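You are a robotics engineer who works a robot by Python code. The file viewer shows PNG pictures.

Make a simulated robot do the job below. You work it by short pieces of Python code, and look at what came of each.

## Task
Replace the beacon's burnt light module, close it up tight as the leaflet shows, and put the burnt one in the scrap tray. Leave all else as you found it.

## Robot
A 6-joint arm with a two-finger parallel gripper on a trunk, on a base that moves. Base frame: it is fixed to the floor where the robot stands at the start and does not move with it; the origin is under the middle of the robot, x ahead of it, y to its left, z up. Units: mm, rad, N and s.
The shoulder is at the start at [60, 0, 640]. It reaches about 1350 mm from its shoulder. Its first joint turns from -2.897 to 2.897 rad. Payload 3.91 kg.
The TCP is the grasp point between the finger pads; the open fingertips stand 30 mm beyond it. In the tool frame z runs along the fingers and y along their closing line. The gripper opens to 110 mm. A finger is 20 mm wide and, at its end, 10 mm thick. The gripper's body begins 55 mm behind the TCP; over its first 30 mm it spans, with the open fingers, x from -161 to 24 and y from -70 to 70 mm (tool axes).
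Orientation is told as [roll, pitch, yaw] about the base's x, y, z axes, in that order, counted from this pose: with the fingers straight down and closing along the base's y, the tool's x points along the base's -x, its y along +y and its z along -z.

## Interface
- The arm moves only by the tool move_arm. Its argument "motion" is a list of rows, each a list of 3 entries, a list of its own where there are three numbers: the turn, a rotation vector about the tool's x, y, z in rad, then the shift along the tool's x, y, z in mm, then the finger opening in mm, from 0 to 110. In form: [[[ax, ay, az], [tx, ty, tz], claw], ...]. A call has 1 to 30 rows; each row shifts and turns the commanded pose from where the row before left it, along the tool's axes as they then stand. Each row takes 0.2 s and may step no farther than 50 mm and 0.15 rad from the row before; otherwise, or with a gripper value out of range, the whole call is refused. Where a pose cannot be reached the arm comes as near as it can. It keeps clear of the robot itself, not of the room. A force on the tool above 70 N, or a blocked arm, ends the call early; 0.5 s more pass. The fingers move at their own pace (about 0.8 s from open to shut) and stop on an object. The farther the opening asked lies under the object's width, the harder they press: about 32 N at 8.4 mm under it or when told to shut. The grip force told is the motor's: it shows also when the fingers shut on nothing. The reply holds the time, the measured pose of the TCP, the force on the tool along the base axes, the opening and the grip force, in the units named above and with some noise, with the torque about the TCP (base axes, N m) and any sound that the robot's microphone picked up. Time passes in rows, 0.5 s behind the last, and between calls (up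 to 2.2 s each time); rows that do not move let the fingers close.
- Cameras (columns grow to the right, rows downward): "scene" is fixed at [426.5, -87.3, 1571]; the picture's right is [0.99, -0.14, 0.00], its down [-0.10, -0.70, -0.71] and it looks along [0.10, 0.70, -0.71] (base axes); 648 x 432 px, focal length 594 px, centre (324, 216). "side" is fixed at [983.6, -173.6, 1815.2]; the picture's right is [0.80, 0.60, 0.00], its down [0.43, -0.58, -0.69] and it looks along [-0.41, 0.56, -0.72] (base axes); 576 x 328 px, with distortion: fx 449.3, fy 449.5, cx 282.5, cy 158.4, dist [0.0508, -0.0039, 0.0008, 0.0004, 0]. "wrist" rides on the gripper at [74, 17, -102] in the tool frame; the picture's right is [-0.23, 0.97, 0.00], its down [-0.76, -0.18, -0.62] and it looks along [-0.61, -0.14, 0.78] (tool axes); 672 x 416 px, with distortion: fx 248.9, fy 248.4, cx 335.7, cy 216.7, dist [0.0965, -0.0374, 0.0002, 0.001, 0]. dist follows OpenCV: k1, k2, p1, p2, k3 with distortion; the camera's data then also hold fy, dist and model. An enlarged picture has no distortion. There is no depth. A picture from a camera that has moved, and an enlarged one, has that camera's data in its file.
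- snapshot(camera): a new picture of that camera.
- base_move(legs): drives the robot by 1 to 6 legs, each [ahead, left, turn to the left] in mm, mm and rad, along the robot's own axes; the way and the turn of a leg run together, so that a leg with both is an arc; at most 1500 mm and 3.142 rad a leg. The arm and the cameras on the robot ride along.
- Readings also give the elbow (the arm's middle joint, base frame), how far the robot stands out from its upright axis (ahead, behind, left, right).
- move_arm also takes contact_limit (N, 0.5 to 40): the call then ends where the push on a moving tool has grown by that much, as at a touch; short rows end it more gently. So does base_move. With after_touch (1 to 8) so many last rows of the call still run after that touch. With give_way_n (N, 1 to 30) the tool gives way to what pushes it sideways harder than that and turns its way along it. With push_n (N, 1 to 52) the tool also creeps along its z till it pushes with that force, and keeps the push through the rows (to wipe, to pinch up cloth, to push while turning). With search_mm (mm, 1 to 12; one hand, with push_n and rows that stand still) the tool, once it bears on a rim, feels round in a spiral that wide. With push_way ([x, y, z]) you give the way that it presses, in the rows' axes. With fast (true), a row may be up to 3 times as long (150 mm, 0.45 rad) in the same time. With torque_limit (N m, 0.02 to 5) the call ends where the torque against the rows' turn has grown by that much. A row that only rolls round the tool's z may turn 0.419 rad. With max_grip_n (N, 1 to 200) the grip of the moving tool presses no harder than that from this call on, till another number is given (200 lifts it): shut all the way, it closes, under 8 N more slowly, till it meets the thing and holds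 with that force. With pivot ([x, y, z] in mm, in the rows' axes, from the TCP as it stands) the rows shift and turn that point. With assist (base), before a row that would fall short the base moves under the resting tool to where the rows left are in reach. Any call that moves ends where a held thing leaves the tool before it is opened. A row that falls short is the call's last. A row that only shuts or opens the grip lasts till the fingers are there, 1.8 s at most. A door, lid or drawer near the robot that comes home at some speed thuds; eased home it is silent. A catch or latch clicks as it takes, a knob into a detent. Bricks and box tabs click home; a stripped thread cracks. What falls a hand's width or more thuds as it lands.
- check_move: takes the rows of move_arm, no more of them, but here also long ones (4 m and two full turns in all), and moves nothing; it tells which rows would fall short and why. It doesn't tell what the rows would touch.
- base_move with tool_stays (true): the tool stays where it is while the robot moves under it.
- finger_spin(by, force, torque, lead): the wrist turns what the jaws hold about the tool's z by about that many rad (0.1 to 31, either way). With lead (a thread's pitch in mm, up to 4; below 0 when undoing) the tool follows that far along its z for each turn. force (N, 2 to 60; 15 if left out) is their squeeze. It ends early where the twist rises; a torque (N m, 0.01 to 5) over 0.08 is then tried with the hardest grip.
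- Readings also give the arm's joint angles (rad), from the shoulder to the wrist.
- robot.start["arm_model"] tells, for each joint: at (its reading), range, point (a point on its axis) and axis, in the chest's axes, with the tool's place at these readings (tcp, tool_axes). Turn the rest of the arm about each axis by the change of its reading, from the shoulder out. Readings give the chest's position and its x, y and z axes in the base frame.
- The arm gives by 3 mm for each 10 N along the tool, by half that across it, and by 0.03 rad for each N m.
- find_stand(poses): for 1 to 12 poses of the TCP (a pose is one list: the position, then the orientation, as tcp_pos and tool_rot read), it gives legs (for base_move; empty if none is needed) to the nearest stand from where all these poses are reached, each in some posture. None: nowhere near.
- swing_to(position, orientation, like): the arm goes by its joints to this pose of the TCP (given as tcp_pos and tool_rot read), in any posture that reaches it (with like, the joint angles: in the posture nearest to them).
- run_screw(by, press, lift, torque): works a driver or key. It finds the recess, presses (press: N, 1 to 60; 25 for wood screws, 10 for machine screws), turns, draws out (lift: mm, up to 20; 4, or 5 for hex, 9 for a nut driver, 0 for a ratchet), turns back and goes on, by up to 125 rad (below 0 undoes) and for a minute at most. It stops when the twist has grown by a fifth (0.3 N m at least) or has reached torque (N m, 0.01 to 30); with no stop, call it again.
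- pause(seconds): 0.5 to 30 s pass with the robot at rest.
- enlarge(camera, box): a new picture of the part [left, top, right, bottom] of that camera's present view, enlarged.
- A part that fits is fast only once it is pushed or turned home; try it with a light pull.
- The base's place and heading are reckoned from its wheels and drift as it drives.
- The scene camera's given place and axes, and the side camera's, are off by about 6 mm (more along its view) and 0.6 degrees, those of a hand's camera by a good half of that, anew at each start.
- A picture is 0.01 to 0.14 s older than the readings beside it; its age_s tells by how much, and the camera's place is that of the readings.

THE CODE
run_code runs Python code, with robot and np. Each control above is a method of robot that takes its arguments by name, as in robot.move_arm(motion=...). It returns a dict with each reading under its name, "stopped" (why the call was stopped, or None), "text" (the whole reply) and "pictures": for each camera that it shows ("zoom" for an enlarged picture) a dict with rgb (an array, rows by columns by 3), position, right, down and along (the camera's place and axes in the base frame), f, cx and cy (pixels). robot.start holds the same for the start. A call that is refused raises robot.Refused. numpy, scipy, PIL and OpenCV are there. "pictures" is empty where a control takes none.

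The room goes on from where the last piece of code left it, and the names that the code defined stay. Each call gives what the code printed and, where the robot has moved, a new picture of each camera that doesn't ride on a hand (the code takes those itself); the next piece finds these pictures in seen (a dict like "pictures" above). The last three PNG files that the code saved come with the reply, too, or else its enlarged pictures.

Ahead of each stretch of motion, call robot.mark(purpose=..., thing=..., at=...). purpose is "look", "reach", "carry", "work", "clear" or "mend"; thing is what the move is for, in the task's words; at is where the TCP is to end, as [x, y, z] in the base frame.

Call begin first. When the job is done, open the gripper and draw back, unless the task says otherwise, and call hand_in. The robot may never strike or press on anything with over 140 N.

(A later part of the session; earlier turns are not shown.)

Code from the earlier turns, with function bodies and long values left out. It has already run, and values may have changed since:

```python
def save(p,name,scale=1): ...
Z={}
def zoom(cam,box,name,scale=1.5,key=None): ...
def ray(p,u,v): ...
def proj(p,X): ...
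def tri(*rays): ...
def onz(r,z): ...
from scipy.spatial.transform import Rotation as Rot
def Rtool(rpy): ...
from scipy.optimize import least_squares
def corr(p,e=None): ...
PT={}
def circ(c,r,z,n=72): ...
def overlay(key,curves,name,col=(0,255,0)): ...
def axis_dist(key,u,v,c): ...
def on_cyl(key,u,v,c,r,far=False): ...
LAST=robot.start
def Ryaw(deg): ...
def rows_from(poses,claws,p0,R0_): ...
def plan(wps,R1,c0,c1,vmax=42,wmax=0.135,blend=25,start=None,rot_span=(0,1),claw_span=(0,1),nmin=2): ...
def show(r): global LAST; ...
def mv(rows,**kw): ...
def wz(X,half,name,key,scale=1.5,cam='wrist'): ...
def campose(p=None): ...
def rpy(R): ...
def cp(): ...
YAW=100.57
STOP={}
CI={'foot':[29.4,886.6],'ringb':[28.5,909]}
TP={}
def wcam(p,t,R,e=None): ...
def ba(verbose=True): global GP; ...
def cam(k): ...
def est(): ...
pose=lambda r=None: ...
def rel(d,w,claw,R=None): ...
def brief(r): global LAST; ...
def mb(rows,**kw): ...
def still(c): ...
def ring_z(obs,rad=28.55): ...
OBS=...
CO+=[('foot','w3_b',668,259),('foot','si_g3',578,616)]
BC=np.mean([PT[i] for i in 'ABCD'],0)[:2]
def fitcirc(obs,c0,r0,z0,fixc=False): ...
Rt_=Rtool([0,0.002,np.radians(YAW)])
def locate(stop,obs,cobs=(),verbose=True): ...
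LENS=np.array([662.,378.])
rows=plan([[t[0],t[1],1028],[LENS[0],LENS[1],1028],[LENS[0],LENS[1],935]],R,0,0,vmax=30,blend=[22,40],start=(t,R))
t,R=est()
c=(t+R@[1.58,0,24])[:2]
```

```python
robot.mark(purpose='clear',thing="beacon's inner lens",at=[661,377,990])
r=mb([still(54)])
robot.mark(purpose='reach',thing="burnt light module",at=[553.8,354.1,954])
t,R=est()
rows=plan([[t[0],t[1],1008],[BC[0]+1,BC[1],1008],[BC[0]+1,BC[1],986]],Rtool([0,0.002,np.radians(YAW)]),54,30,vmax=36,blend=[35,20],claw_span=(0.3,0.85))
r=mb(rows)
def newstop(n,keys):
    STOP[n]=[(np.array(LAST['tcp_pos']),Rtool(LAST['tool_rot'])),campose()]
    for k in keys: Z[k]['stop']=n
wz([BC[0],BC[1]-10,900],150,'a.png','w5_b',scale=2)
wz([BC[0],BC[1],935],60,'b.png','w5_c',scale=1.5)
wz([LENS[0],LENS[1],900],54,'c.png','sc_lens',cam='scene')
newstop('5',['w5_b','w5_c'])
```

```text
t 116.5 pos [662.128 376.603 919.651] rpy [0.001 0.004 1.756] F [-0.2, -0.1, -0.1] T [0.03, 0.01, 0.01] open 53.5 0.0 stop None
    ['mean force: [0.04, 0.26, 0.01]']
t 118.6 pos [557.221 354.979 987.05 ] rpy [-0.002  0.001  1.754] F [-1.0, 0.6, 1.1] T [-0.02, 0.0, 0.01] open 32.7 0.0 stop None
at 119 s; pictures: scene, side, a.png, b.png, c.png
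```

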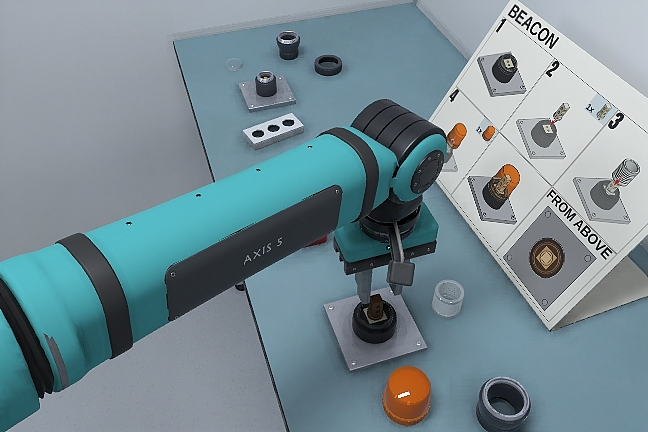

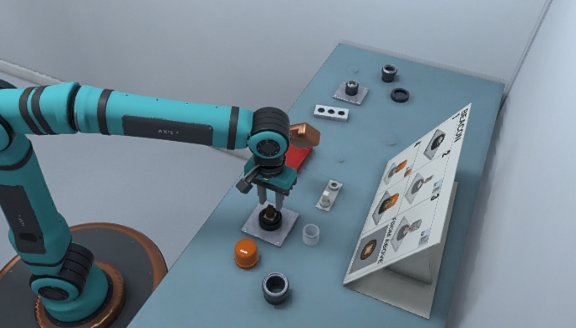

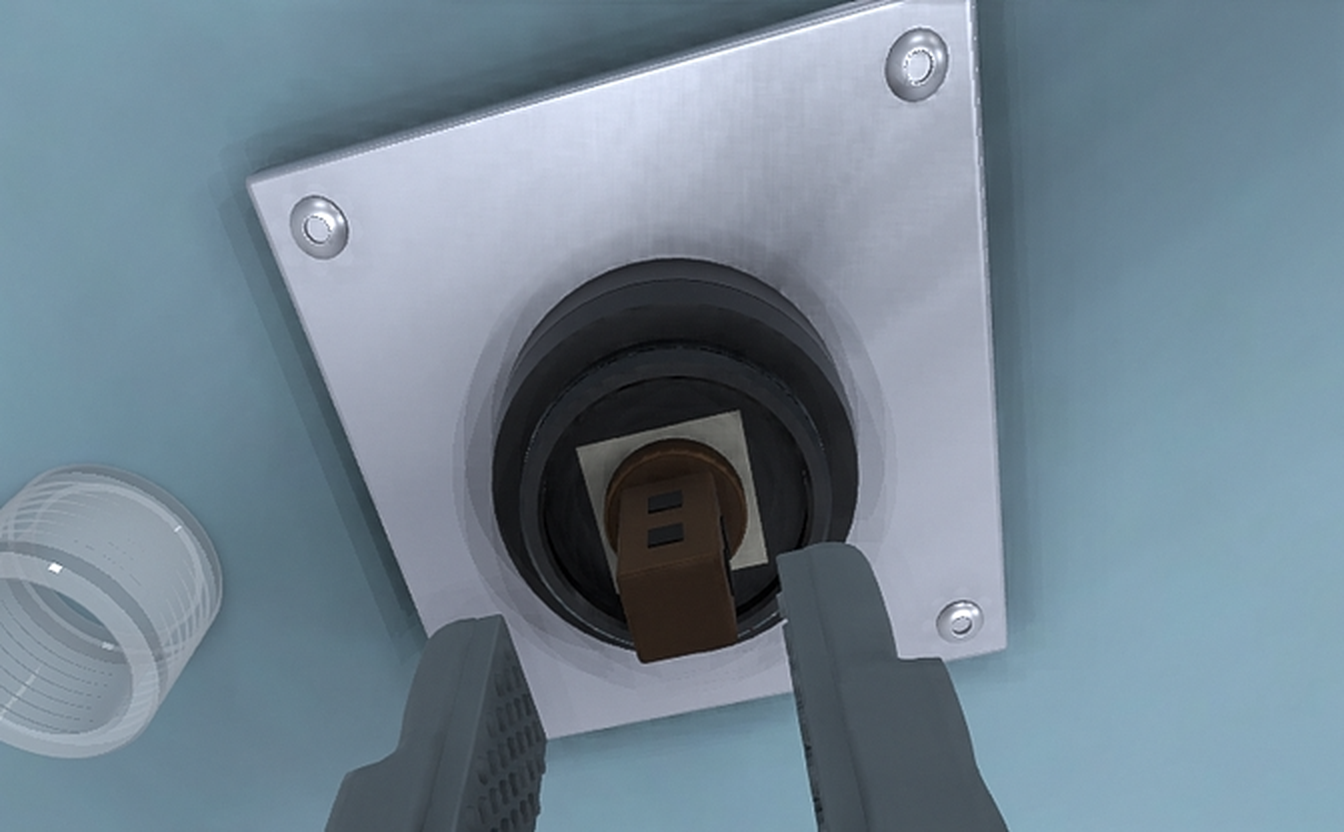

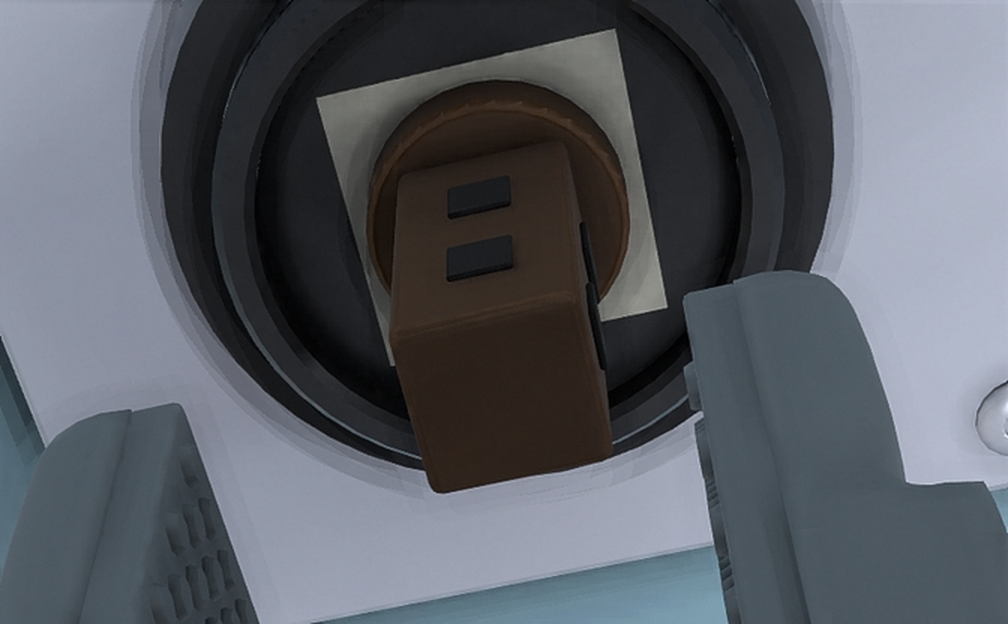

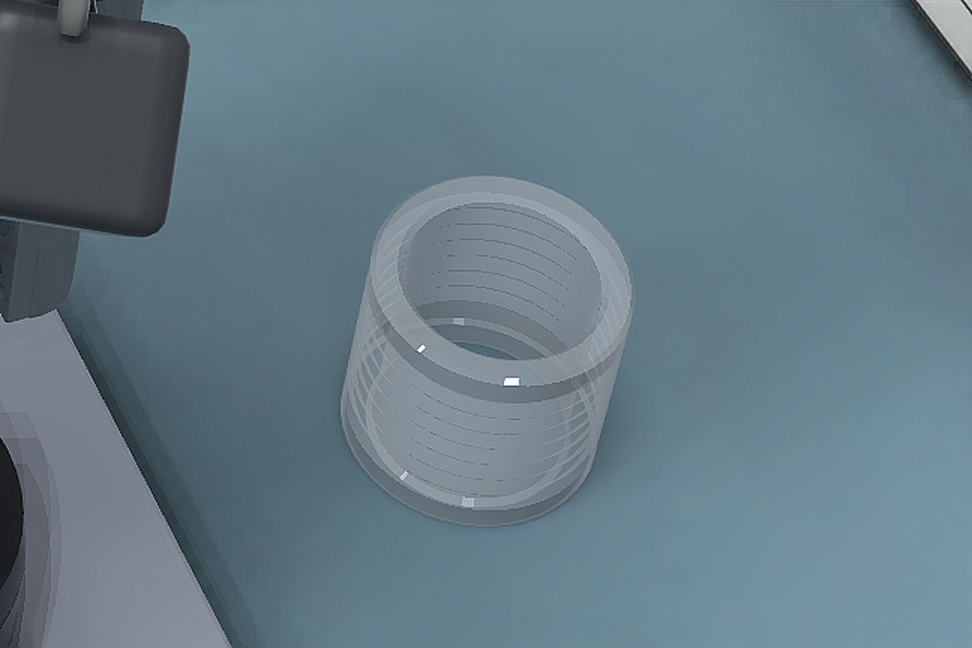

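```python
OBS+=[('w4_b','B',934,143,1.5),('w4_b','C',307,308,1.5),('w5_b','B',918,66,1.5),('w5_b','C',317,229,1.5),('w5_b','A',962,624,1.5),('sc_old','D',694,100,2)]
for n,a,b in [('s1',(421,511),(615,28)),('s2',(636,448),(316,98)),('s4',(341,330),(667,308))]:
    OBS+=[('sc_old',n,*a,1.5),('w5_c',n,*b,1.5)]; PT[n]=np.array([553,354,913.])
OBS+=[('si_t_','s1',0,0,1)][:0]
Z['si_old']=Z['si_t']
OBS+=[('si_old','s1',9,131,2),('si_old','s2',118,175,2),('si_old','C',190,427,1.5)]
CO+=[('foot','w5_b',668,258),('foot','w4_b',672,338)]
ba()
BC=np.mean([PT[i] for i in 'ABCD'],0)[:2]
print('socket centre',(PT['s2']+PT['s4'])/2)
```

```text
('w3_b', 'D') [-0.1  2.2]
('w1_b', -1, 1) [ 1.8 -4.9]
cost 40.3914056842736 gripper [  9.758  29.951   0.956  23.858  25.187  45.96  -64.053] {'foot': array([ 29.869, 887.646]), 'ringb': array([ 28.579, 909.353])}
scene [ 2.771  4.014 -4.11 ] [-0.52  -0.644 -0.261] [1.297 1.289 1.403]
side [0.261 0.059 4.34 ] [ 0.244  0.008 -0.093] [1.637 1.825 2.159]
wrist [-0.212 -2.35   4.873] [-0.177 -0.115 -0.038] [0.154 0.317 0.481]
stop 0 [ 212.718  554.305 1096.49 ] [0.167 1.32  0.341] [0.498 0.481 0.453]
stop 1 [ 551.148  354.05  1007.343] [   1.866    4.994 1752.86 ] [0.26  0.29  0.312]
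stop 2 [553.697 354.536 940.427] [  -1.728   -3.261 1752.389] [0.259 0.294 0.331]
stop 3 [553.798 352.546 992.991] [  -1.251    4.564 1756.699] [0.266 0.3   0.347]
stop 4 [552.41  355.688 954.059] [  -2.682    4.038 1756.527] [0.285 0.301 0.465]
stop 5 [556.906 354.821 986.751] [  -2.037    1.44  1753.914] [0.276 0.306 0.379]
A [500.13  390.914 888.789] [0.269 0.368 0.598]
B [517.004 300.552 888.781] [0.275 0.354 0.598]
C [607.38  317.411 888.783] [0.32  0.363 0.594]
D [590.522 407.76  888.751] [0.309 0.389 0.601]
h1 [616.665 465.977 881.472] [0.415 0.601 0.833]
h2 [651.622 472.518 881.465] [0.461 0.621 0.835]
h3 [632.559 574.347 881.484] [0.502 0.757 0.837]
h4 [597.608 567.801 881.477] [0.461 0.749 0.836]
m1 [625.18  480.521 924.526] [0.503 0.756 0.887]
m2 [638.216 482.918 924.537] [0.51  0.782 0.887]
m3 [635.781 496.176 924.537] [0.521 0.778 0.887]
m4 [622.746 493.778 924.523] [0.5   0.796 0.887]
o1 [548.455 345.705 948.325] [0.475 1.018 1.635]
o2 [561.601 348.441 948.173] [0.451 1.006 1.583]
o3 [559.257 362.008 947.052] [0.452 1.052 1.57 ]
o4 [546.067 359.836 946.454] [0.455 1.058 1.606]
ring [618.695 551.305 891.227] [0.478 0.875 1.02 ]
s1 [543.814 339.663 913.08 ] [0.277 0.433 0.775]
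s2 [568.432 344.226 913.353] [0.296 0.458 0.811]
s4 [539.332 364.268 913.213] [0.28  0.612 1.016]
centre [553.759 354.159 888.776] side 91.93519303026113 ang 10.56663289499585
socket centre [553.882 354.247 913.283]
at 119 s; pictures: none, as the robot has not moved
```

```python
t,R=TP['5']
SOCK=np.array([553.85,354.2,913.25])
rows=plan([[SOCK[0]+0.3,SOCK[1],974],[SOCK[0]+0.3,SOCK[1],956]],Rtool([0,0.001,np.radians(YAW)]),30,24,vmax=14,blend=5,start=(t,R),rot_span=(0,0.6))
r=mb(rows)
wz([BC[0],BC[1]-25,900],170,'a.png','w6_b',scale=2)
wz([BC[0],BC[1],927],60,'b.png','w6_c',scale=1.5)
newstop('6',['w6_b','w6_c'])
t,R=est()
for k in ['w6_b','w6_c']: print(proj(wcam(Z[k],t,R),[PT[n] for n in ['B','C','s1','s2']]))
```

```text
t 120.1 pos [553.1   354.802 954.111] rpy [ 0.001 -0.     1.754] F [-0.1, 0.5, -0.8] T [0.0, 0.01, 0.03] open 25.7 0.0 stop None
[[931.426 151.355]
 [306.529 318.023]
 [744.066 508.836]
 [574.418 547.138]]
[[1021.133 -716.842]
 [-268.613 -372.851]
 [ 634.435   20.974]
 [ 284.292  100.028]]
at 120 s; pictures: scene, side, a.png, b.png
```

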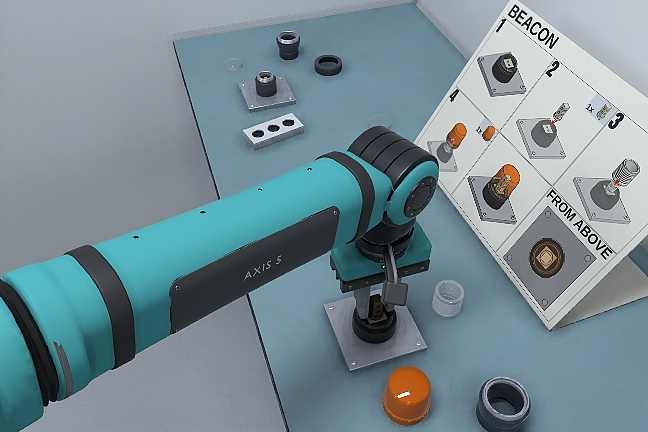

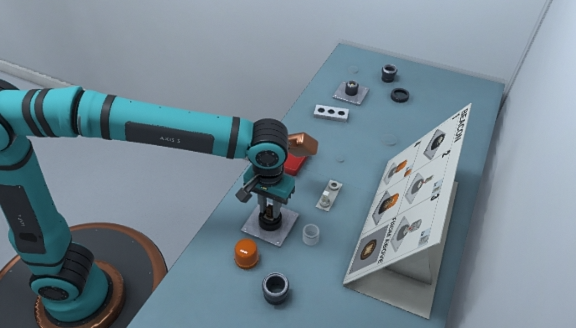

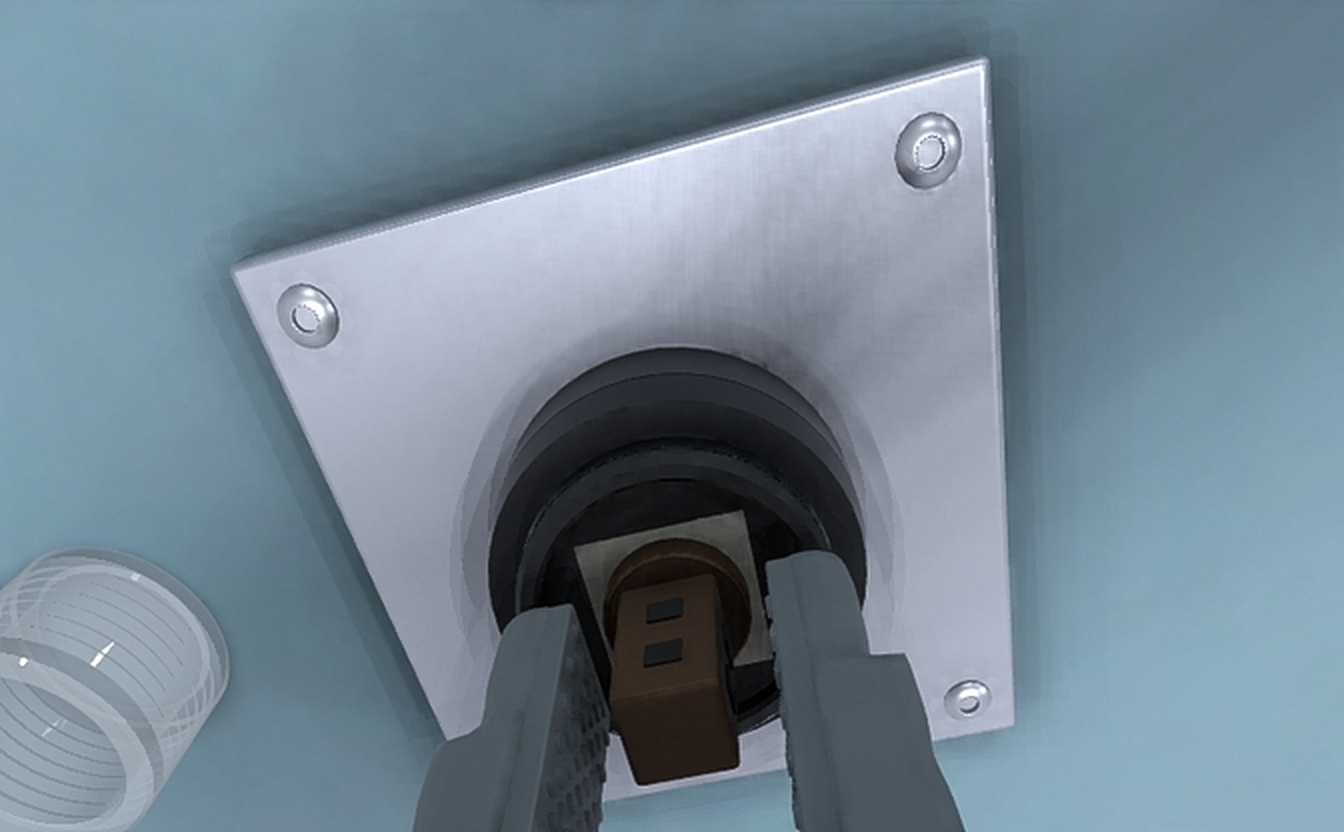

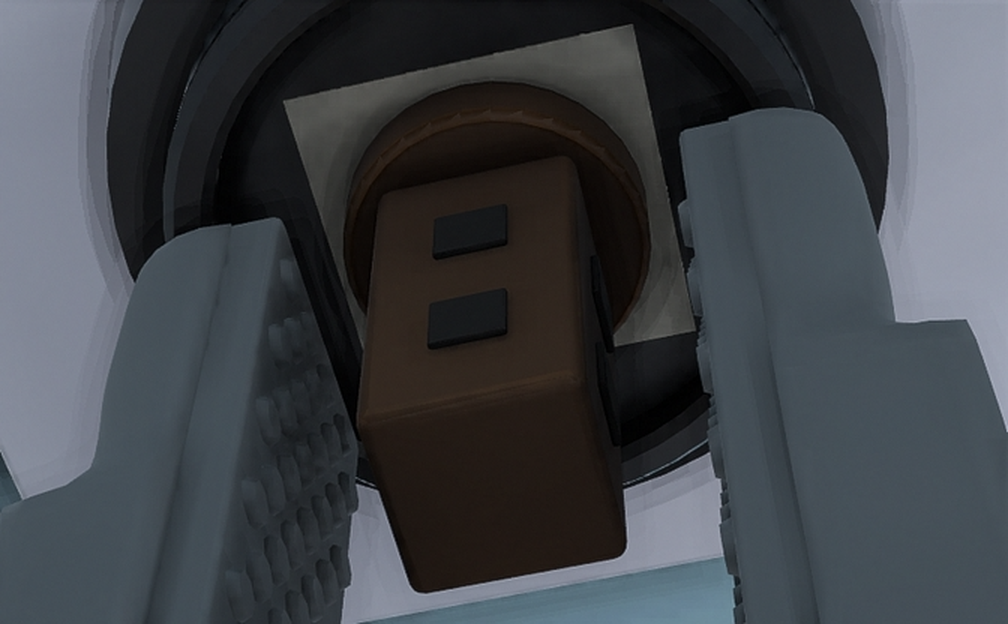

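```python
t,R=locate('6',[('w6_b','B',929,153),('w6_b','C',306,318),('w6_b','A',968,702),('w6_c','s1',633,24),('w6_c','s2',283,100)],[('foot','w6_b',670,347)])
d=SOCK-t; d[2]=0
r=mb([rel(d,[0,0,0],20,R),still(0)],max_grip_n=25)
wz([BC[0],BC[1]-25,900],170,'a.png','w7_b',scale=2)
wz([BC[0],BC[1],927],60,'b.png','w7_c',scale=1.5)
newstop('7',['w7_b','w7_c'])
robot.mark(purpose='work',thing="burnt light module",at=[553.8,354.2,985])
r=mb([rel([0,0,1.5],[0,0,0],0,R),rel([0,0,2],[0,0,0],0,R)])
wz([BC[0],BC[1],927],60,'c.png','w_t',scale=1.5)
```

```text
stop 6 [552.967 354.623 954.325] [ 0.001 -0.     1.754] res 1.18
t 121.0 pos [553.894 354.584 954.621] rpy [0.004 0.002 1.753] F [0.7, 0.2, 0.3] T [0.01, 0.02, -0.01] open 13.1 21.3 stop None
t 121.7 pos [553.873 354.64  954.654] rpy [0.002 0.004 1.753] F [0.8, -0.5, -6.4] T [-0.01, -0.02, 0.01] open 13.1 21.2 stop None
at 122 s; pictures: scene, side, a.png, b.png, c.png
```

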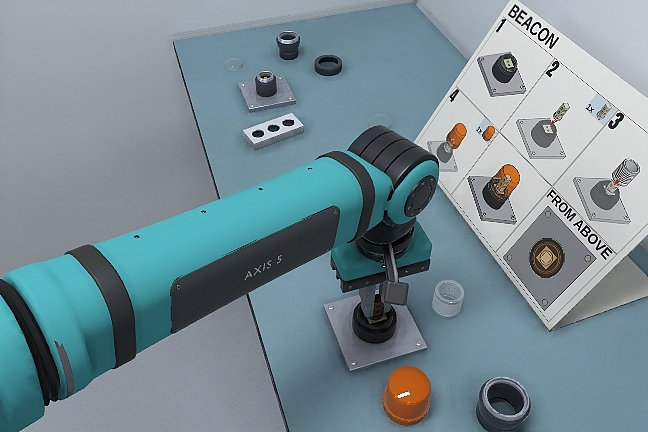

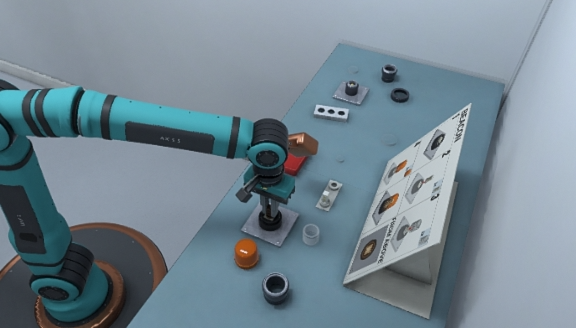

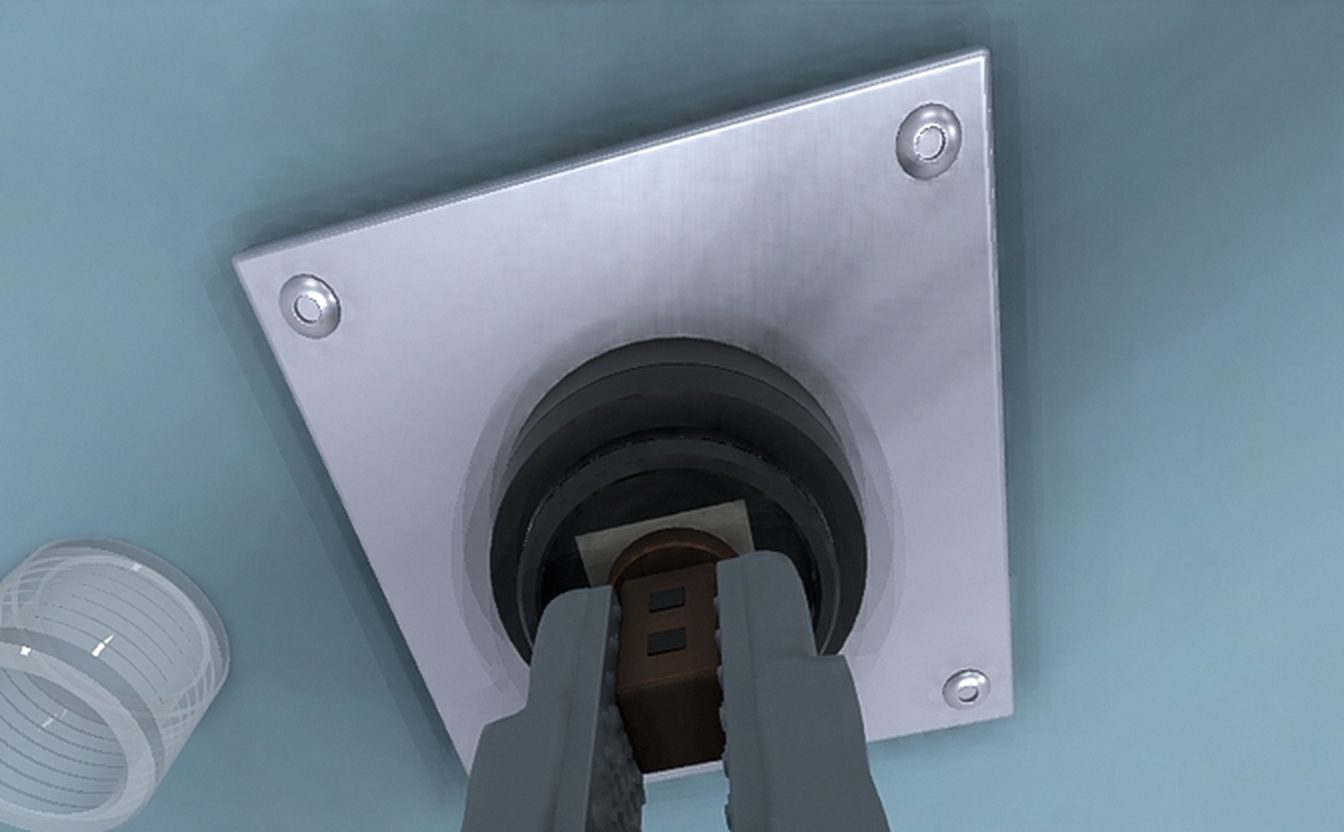

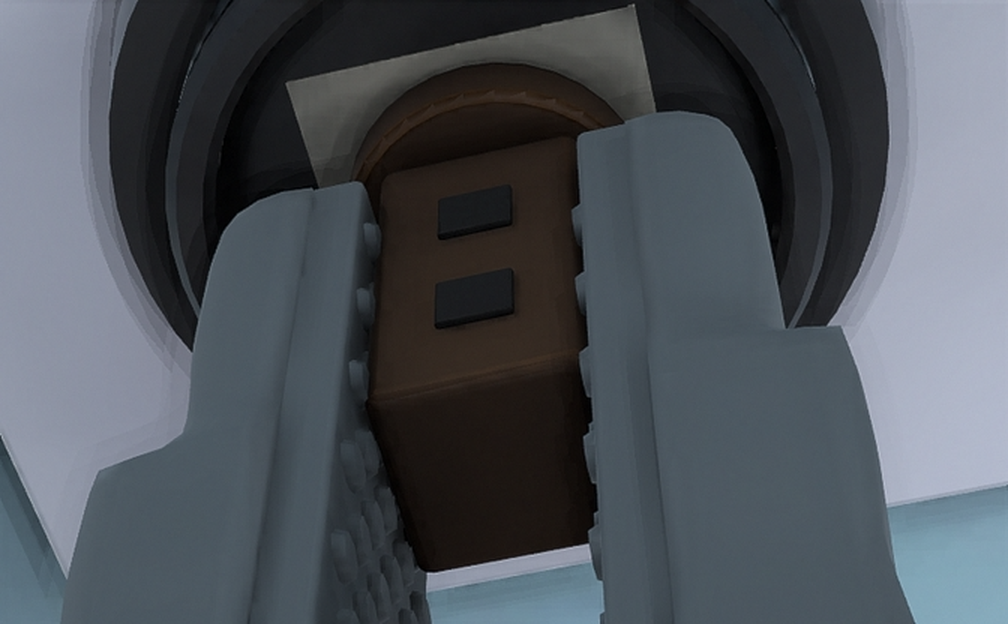

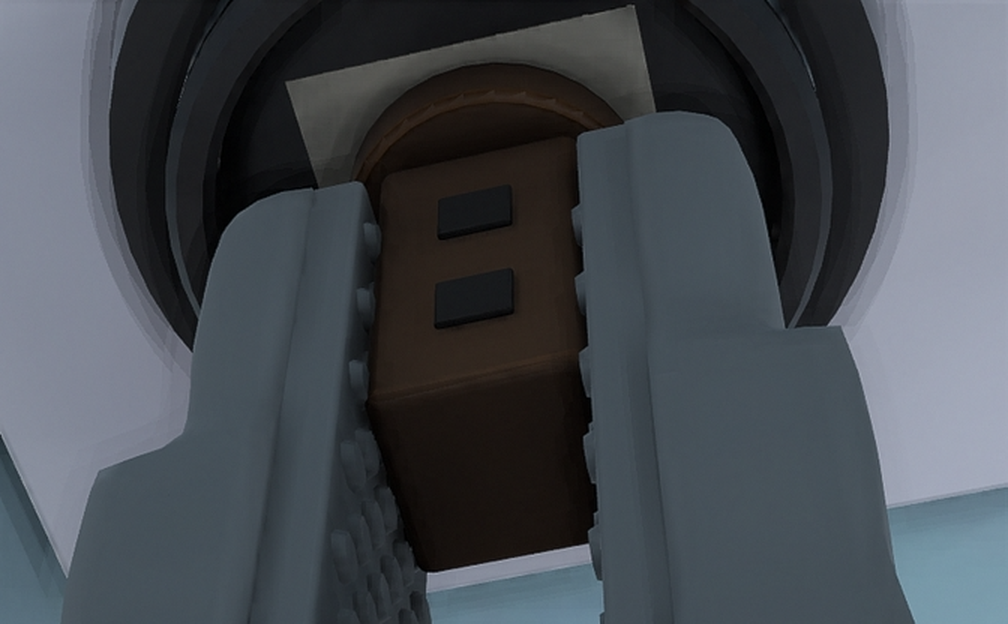

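```python
t7,R7=locate('7',[('w7_b','B',930,143),('w7_b','C',308,308),('w7_b','A',967,692),('w7_c','s1',635,5),('w7_c','s2',286,82)],[('foot','w7_b',672,337)])
r=mb([rel([0,0,2.5],[0,0,0],0,R)]*3+[rel([0,0,4],[0,0,0],0,R)]*4,contact_limit=18)
wz([BC[0],BC[1],930],60,'a.png','w8_c',scale=1.5)
wz([BC[0],BC[1],925],30,'b.png','sc_g8',cam='scene')
wz([BC[0],BC[1],925],30,'c.png','si_g8',cam='side',scale=2)
newstop('8',['w8_c','sc_g8','si_g8'])
```

```text
stop 7 [553.831 354.636 954.716] [0.004 0.002 1.754] res 1.21
t 123.6 pos [554.934 354.544 982.328] rpy [0.004 0.002 1.754] F [-0.4, -0.3, -0.4] T [-0.01, 0.01, 0.02] open 13.0 22.2 stop None
    ['heard: pop']
at 124 s; pictures: scene, side, a.png, b.png, c.png
```

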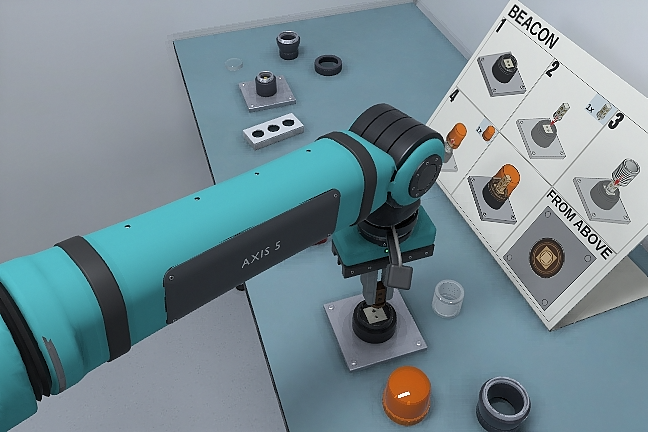

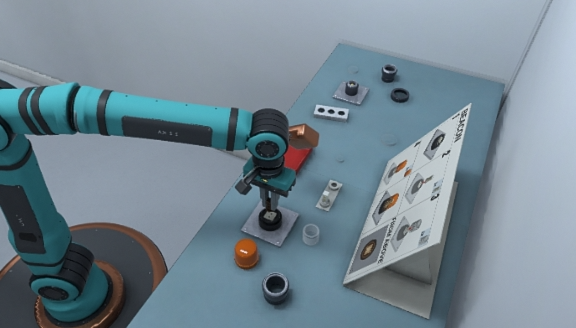

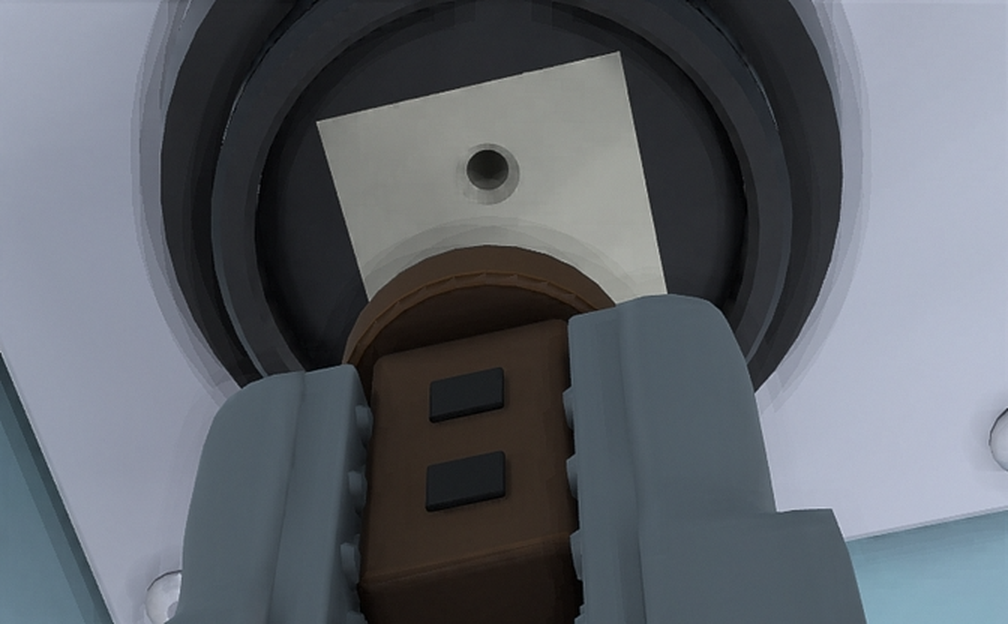

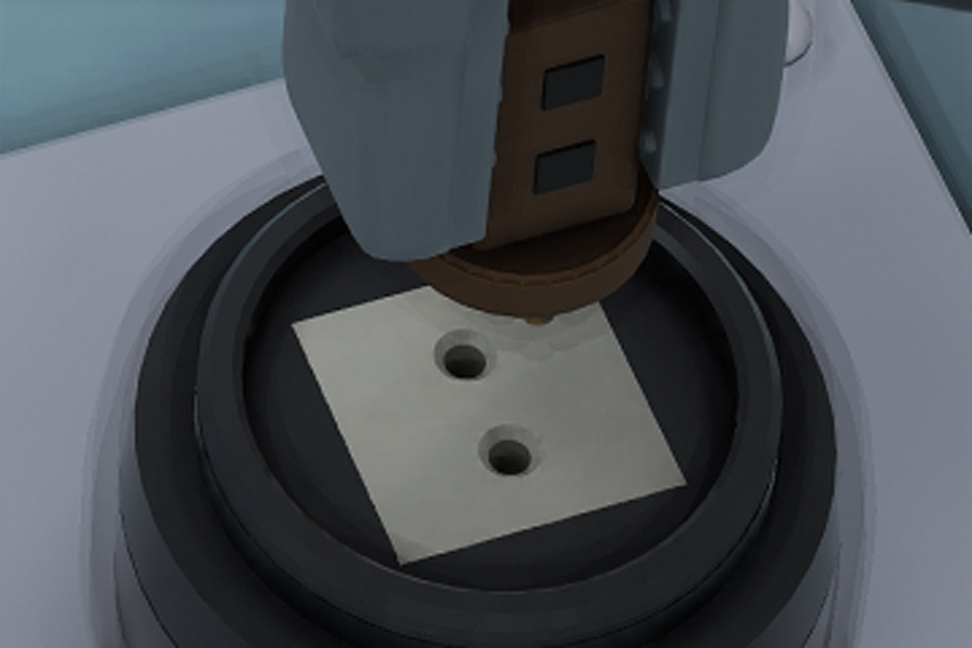

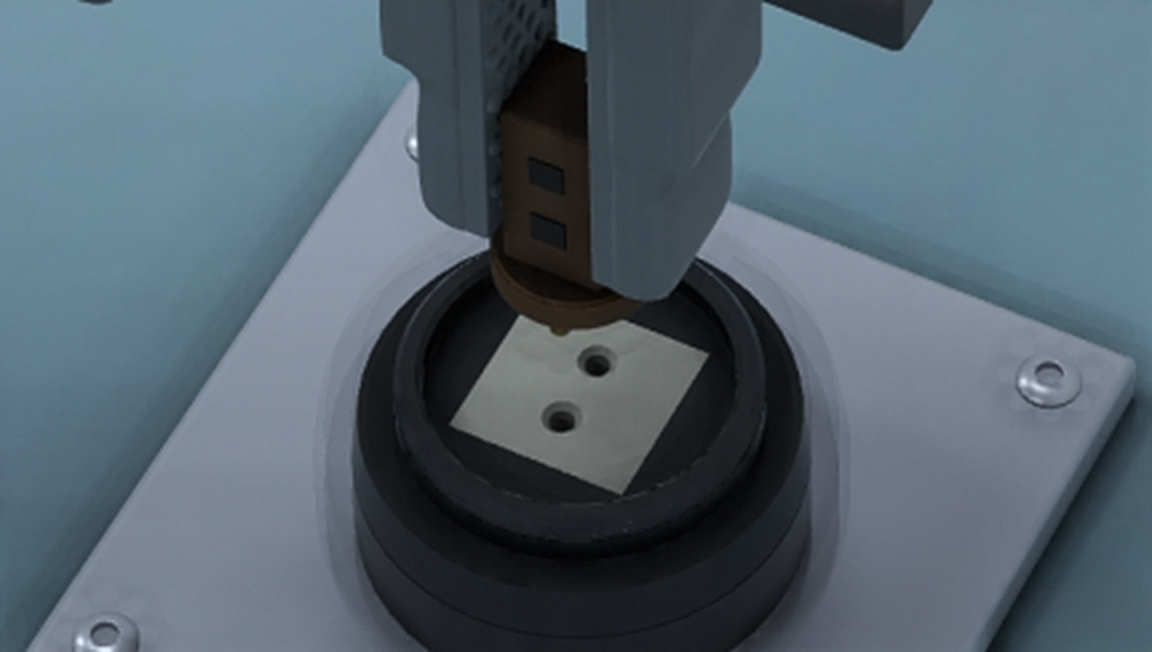

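```python
for n,a,b in [('near',(510,451),(561.5,416.5)),('far',(465,355),(596,361))]:
    print(n,tri(ray(cam('sc_g8'),*a),ray(cam('si_g8'),*b)),onz(ray(cam('sc_g8'),*a),913.25),onz(ray(cam('si_g8'),*b),913.25))
print('pin tip',tri(ray(cam('sc_g8'),538,321),ray(cam('si_g8'),560,332)))
s0,s1=cam('s0'),cam('s1')
TR=[]
for nm,p,q in [('tray -x-y',(271,244),(269,158)),('tray +x-y',(327,229),(297,168)),('tray +x+y',(307,182),(313,144)),('tray -x+y',(256,192),(287,136))]:
    X=onz(ray(s0,*p),904); TR.append(X); print(nm,tri(ray(s0,*p),ray(s1,*q))[0],X)
TC=np.mean(TR,0); print(TC)
print([onz(ray(cam('w0_t'),*uv),z) for uv,z in [((497,308),904),((855,203),904),((499,250),879.5),((838,150),879.5)]])
u=np.array([np.cos(np.radians(YAW)),np.sin(np.radians(YAW)),0])   # long side of the tray
Rtray=Ryaw(YAW)@Rot.from_rotvec([0,-np.radians(28),0]).as_matrix()
print('tool z',Rtray[:,2],'tool x',Rtray[:,0])
tip=np.array([TC[0],TC[1],882+7])+20*u
T_tray=tip-Rtray@np.array([5,0,50]); print(T_tray)
t,R=est()
rows=plan([[t[0],t[1],1010],[T_tray[0],T_tray[1]-8,1000],T_tray],Rtray,0,0,vmax=40,blend=[22,50],rot_span=(0.25,0.9))
print(len(rows),robot.check_move(motion=rows)['text'])
```

```text
near (array([554.843, 349.281, 913.081]), [0.02051463704663702, 0.020514637046660074]) [554.81  349.191 913.25 ] [554.931 349.159 913.25 ]
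far (array([552.984, 359.   , 913.189]), [0.08132967285380754, 0.08132967285375226]) [552.97  359.056 913.25 ] [553.044 358.87  913.25 ]
pin tip (array([555.777, 348.344, 932.504]), [0.06096610762548952, 0.06096610762532407])
tray -x-y [424.39  513.692 900.684] [425.027 506.013 904.   ]
tray +x-y [512.174 526.897 905.73 ] [512.626 525.059 904.   ]
tray +x+y [493.862 633.687 906.758] [494.224 635.798 904.   ]
tray -x+y [409.079 622.764 902.257] [408.734 623.199 904.   ]
[460.153 572.517 904.   ]
[array([432.759, 506.335, 904.   ]), array([412.986, 621.662, 904.   ]), array([430.395, 507.717, 879.5  ]), array([412.246, 621.841, 879.5  ])]
tool z [-0.086  0.462 -0.883] tool x [ 0.162 -0.868 -0.469]
[459.98  573.442 935.495]
11 every row is in reach
at 124 s; pictures: scene, side
```

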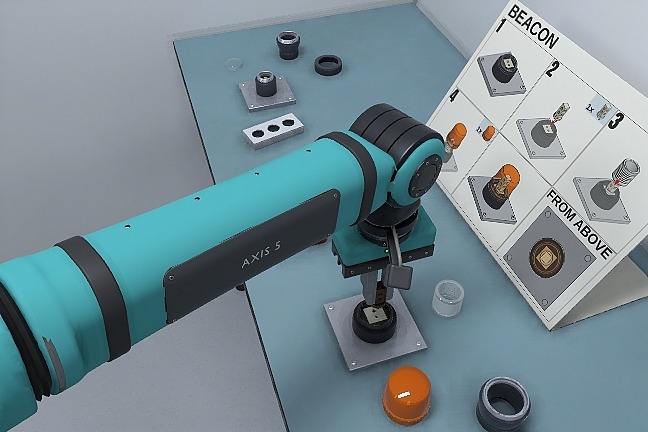

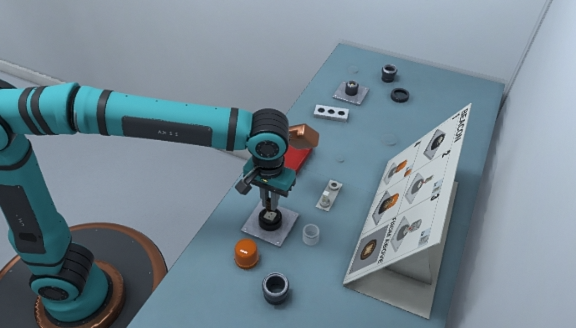

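```python
SOCK=np.array([553.92,354.12,913.25])
T_tray=T_tray+np.array([3,0,0])
rows=plan([[t[0],t[1],1010],[T_tray[0],T_tray[1]-8,1000],T_tray],Rtray,0,0,vmax=38,blend=[22,50],rot_span=(0.25,0.9))
robot.mark(purpose='carry',thing="burnt light module",at=[float(T_tray[0]),float(T_tray[1]),930])
r=mb(rows)
wz(tip,170,'a.png','w_t',scale=1.5)
wz(tip,54,'b.png','sc_t',cam='scene')
wz(tip,48,'c.png','si_t',cam='side',scale=2)
```

```text
t 126.2 pos [461.313 573.363 936.541] rpy [ 0.    -0.488  1.756] F [-0.1, 0.4, -0.7] T [-0.01, 0.0, 0.0] open 13.0 20.3 stop None
at 126 s; pictures: scene, side, a.png, b.png, c.png
```

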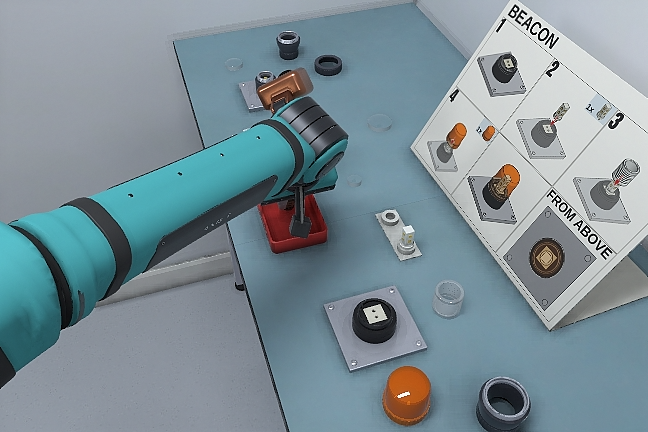

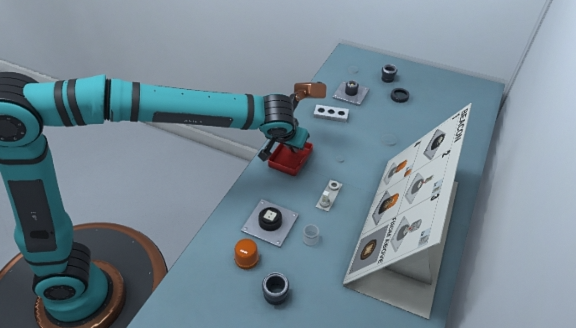

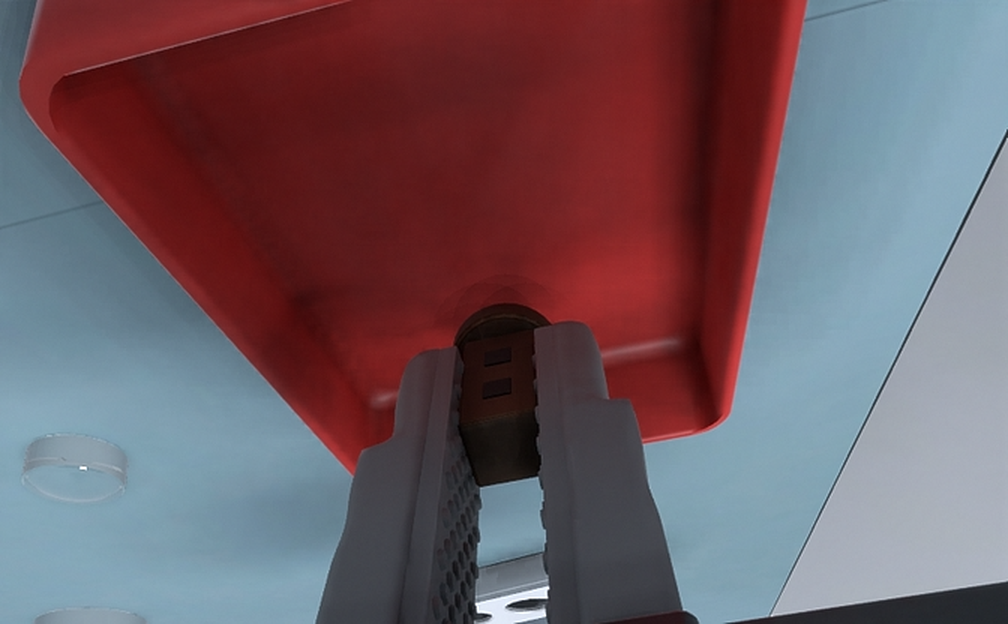

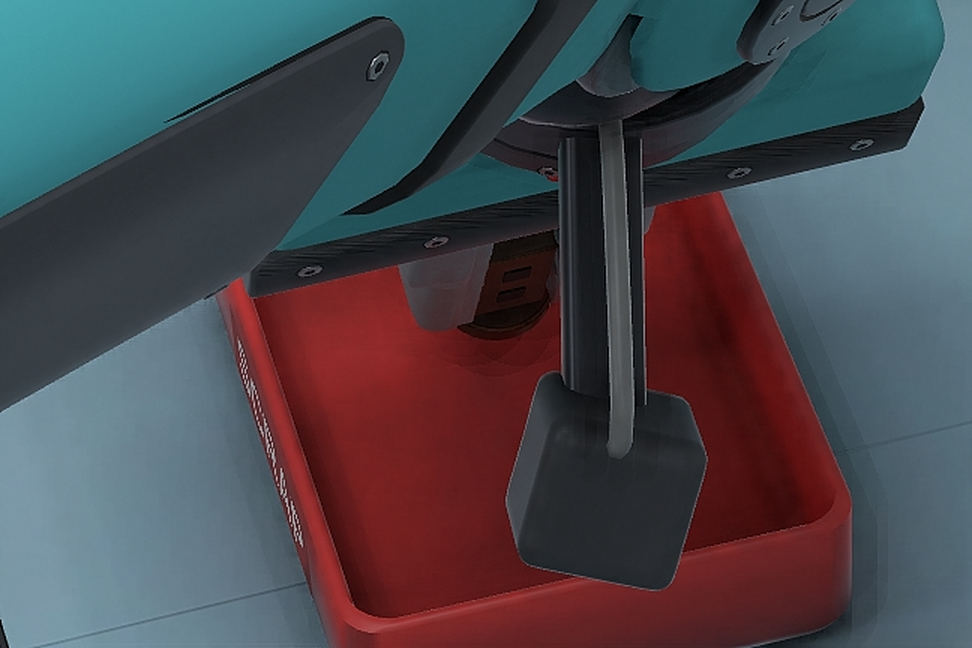

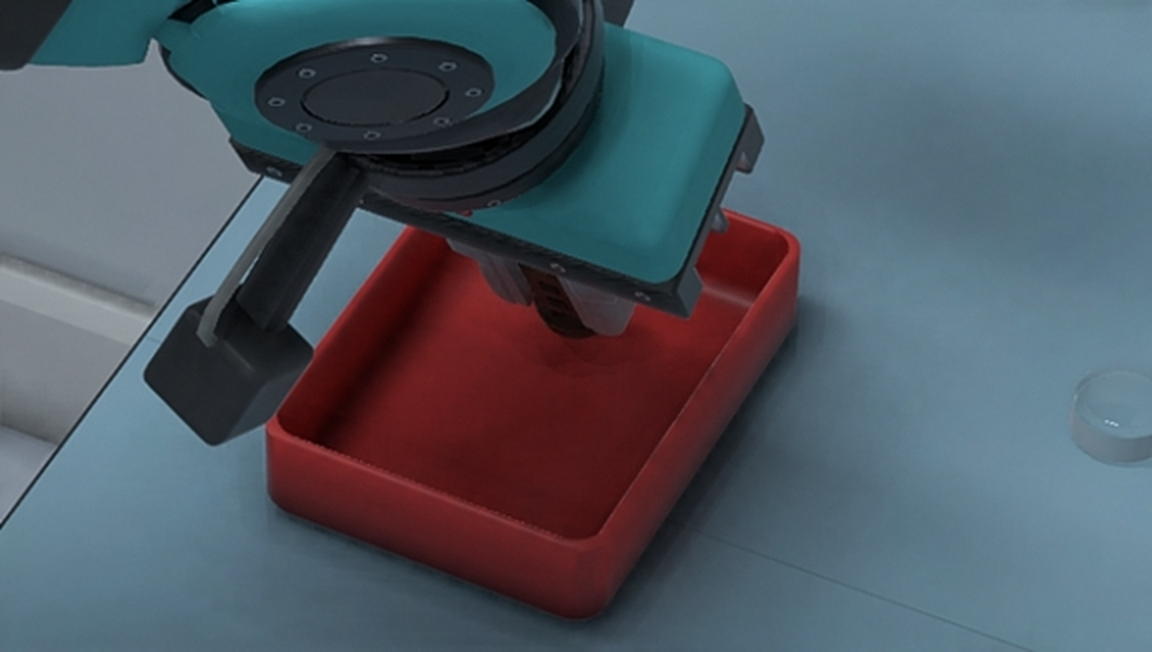

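```python
R=est()[1]
r=mb([rel([0,0,-2.5],[0,0,0],0,R)]+[rel([0,0,-1.3],[0,0,0],0,R)]*6,contact_limit=2)
robot.mark(purpose='clear',thing="burnt light module",at=[462,565,990])
r=mb([still(30),still(30)])
NM=np.mean([PT['m%d'%i] for i in (1,2,3,4)],0); print(NM)
robot.mark(purpose='reach',thing="new light module",at=[float(NM[0]),float(NM[1]),932])
t,R=est()
rows=plan([[t[0]+3,t[1]-12,1000],[NM[0],NM[1],1000],[NM[0],NM[1],965]],Rtool([0,0.001,np.radians(YAW)]),30,30,vmax=38,blend=[35,30],rot_span=(0.12,0.8))
r=mb(rows)
wz(NM-[0,0,30],150,'a.png','w9_b',scale=2)
wz(NM-[0,0,15],60,'b.png','w9_c',scale=1.5)
wz([TC[0],TC[1],890],54,'c.png','sc_t',cam='scene')
newstop('9',['w9_b','w9_c'])
t,R=est()
for k in ['w9_b','w9_c']: print(proj(wcam(Z[k],t,R),[PT[n] for n in ['h1','h2','h3','h4','m1','m2','m3','m4','D']]))
```

```text
t 128.0 pos [461.813 573.197 930.404] rpy [-0.    -0.488  1.756] F [-0.2, -0.1, -0.7] T [0.01, 0.03, 0.01] open 13.0 21.3 stop stopped in row 7: the force on the tool changed by as much as was asked; the commanded pose now lies on the row's line, as far along as the tool got
    ["stopped in row 7: the force on the tool changed by as much as was asked; the commanded pose now lies on the row's line, as far along as the tool got"]
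t 128.8 pos [461.14  573.51  930.003] rpy [-0.001 -0.495  1.759] F [0.0, 0.7, 0.0] T [0.0, 0.0, 0.0] open 30.0 0.6 stop None
    ['mean force: [-0.04, 0.27, 0.15]']
[630.481 488.348 924.531]
t 131.3 pos [631.66  487.667 966.574] rpy [0.001 0.004 1.753] F [-0.3, 0.0, 0.0] T [0.02, 0.01, 0.03] open 30.0 0.1 stop None
[[ 758.988  231.754]
 [ 536.47   285.977]
 [ 682.124  766.237]
 [ 848.927  736.781]
 [ 714.483  447.337]
 [ 616.989  468.25 ]
 [ 641.244  553.569]
 [ 733.989  534.749]
 [ 991.685 -285.36 ]]
[[  652.791   -97.687]
 [  242.515     2.289]
 [  511.07    887.786]
 [  818.62    833.475]
 [  570.733   299.802]
 [  390.975   338.362]
 [  435.696   495.672]
 [  606.697   460.972]
 [ 1081.834 -1051.136]]
at 131 s; pictures: scene, side, a.png, b.png, c.png
```

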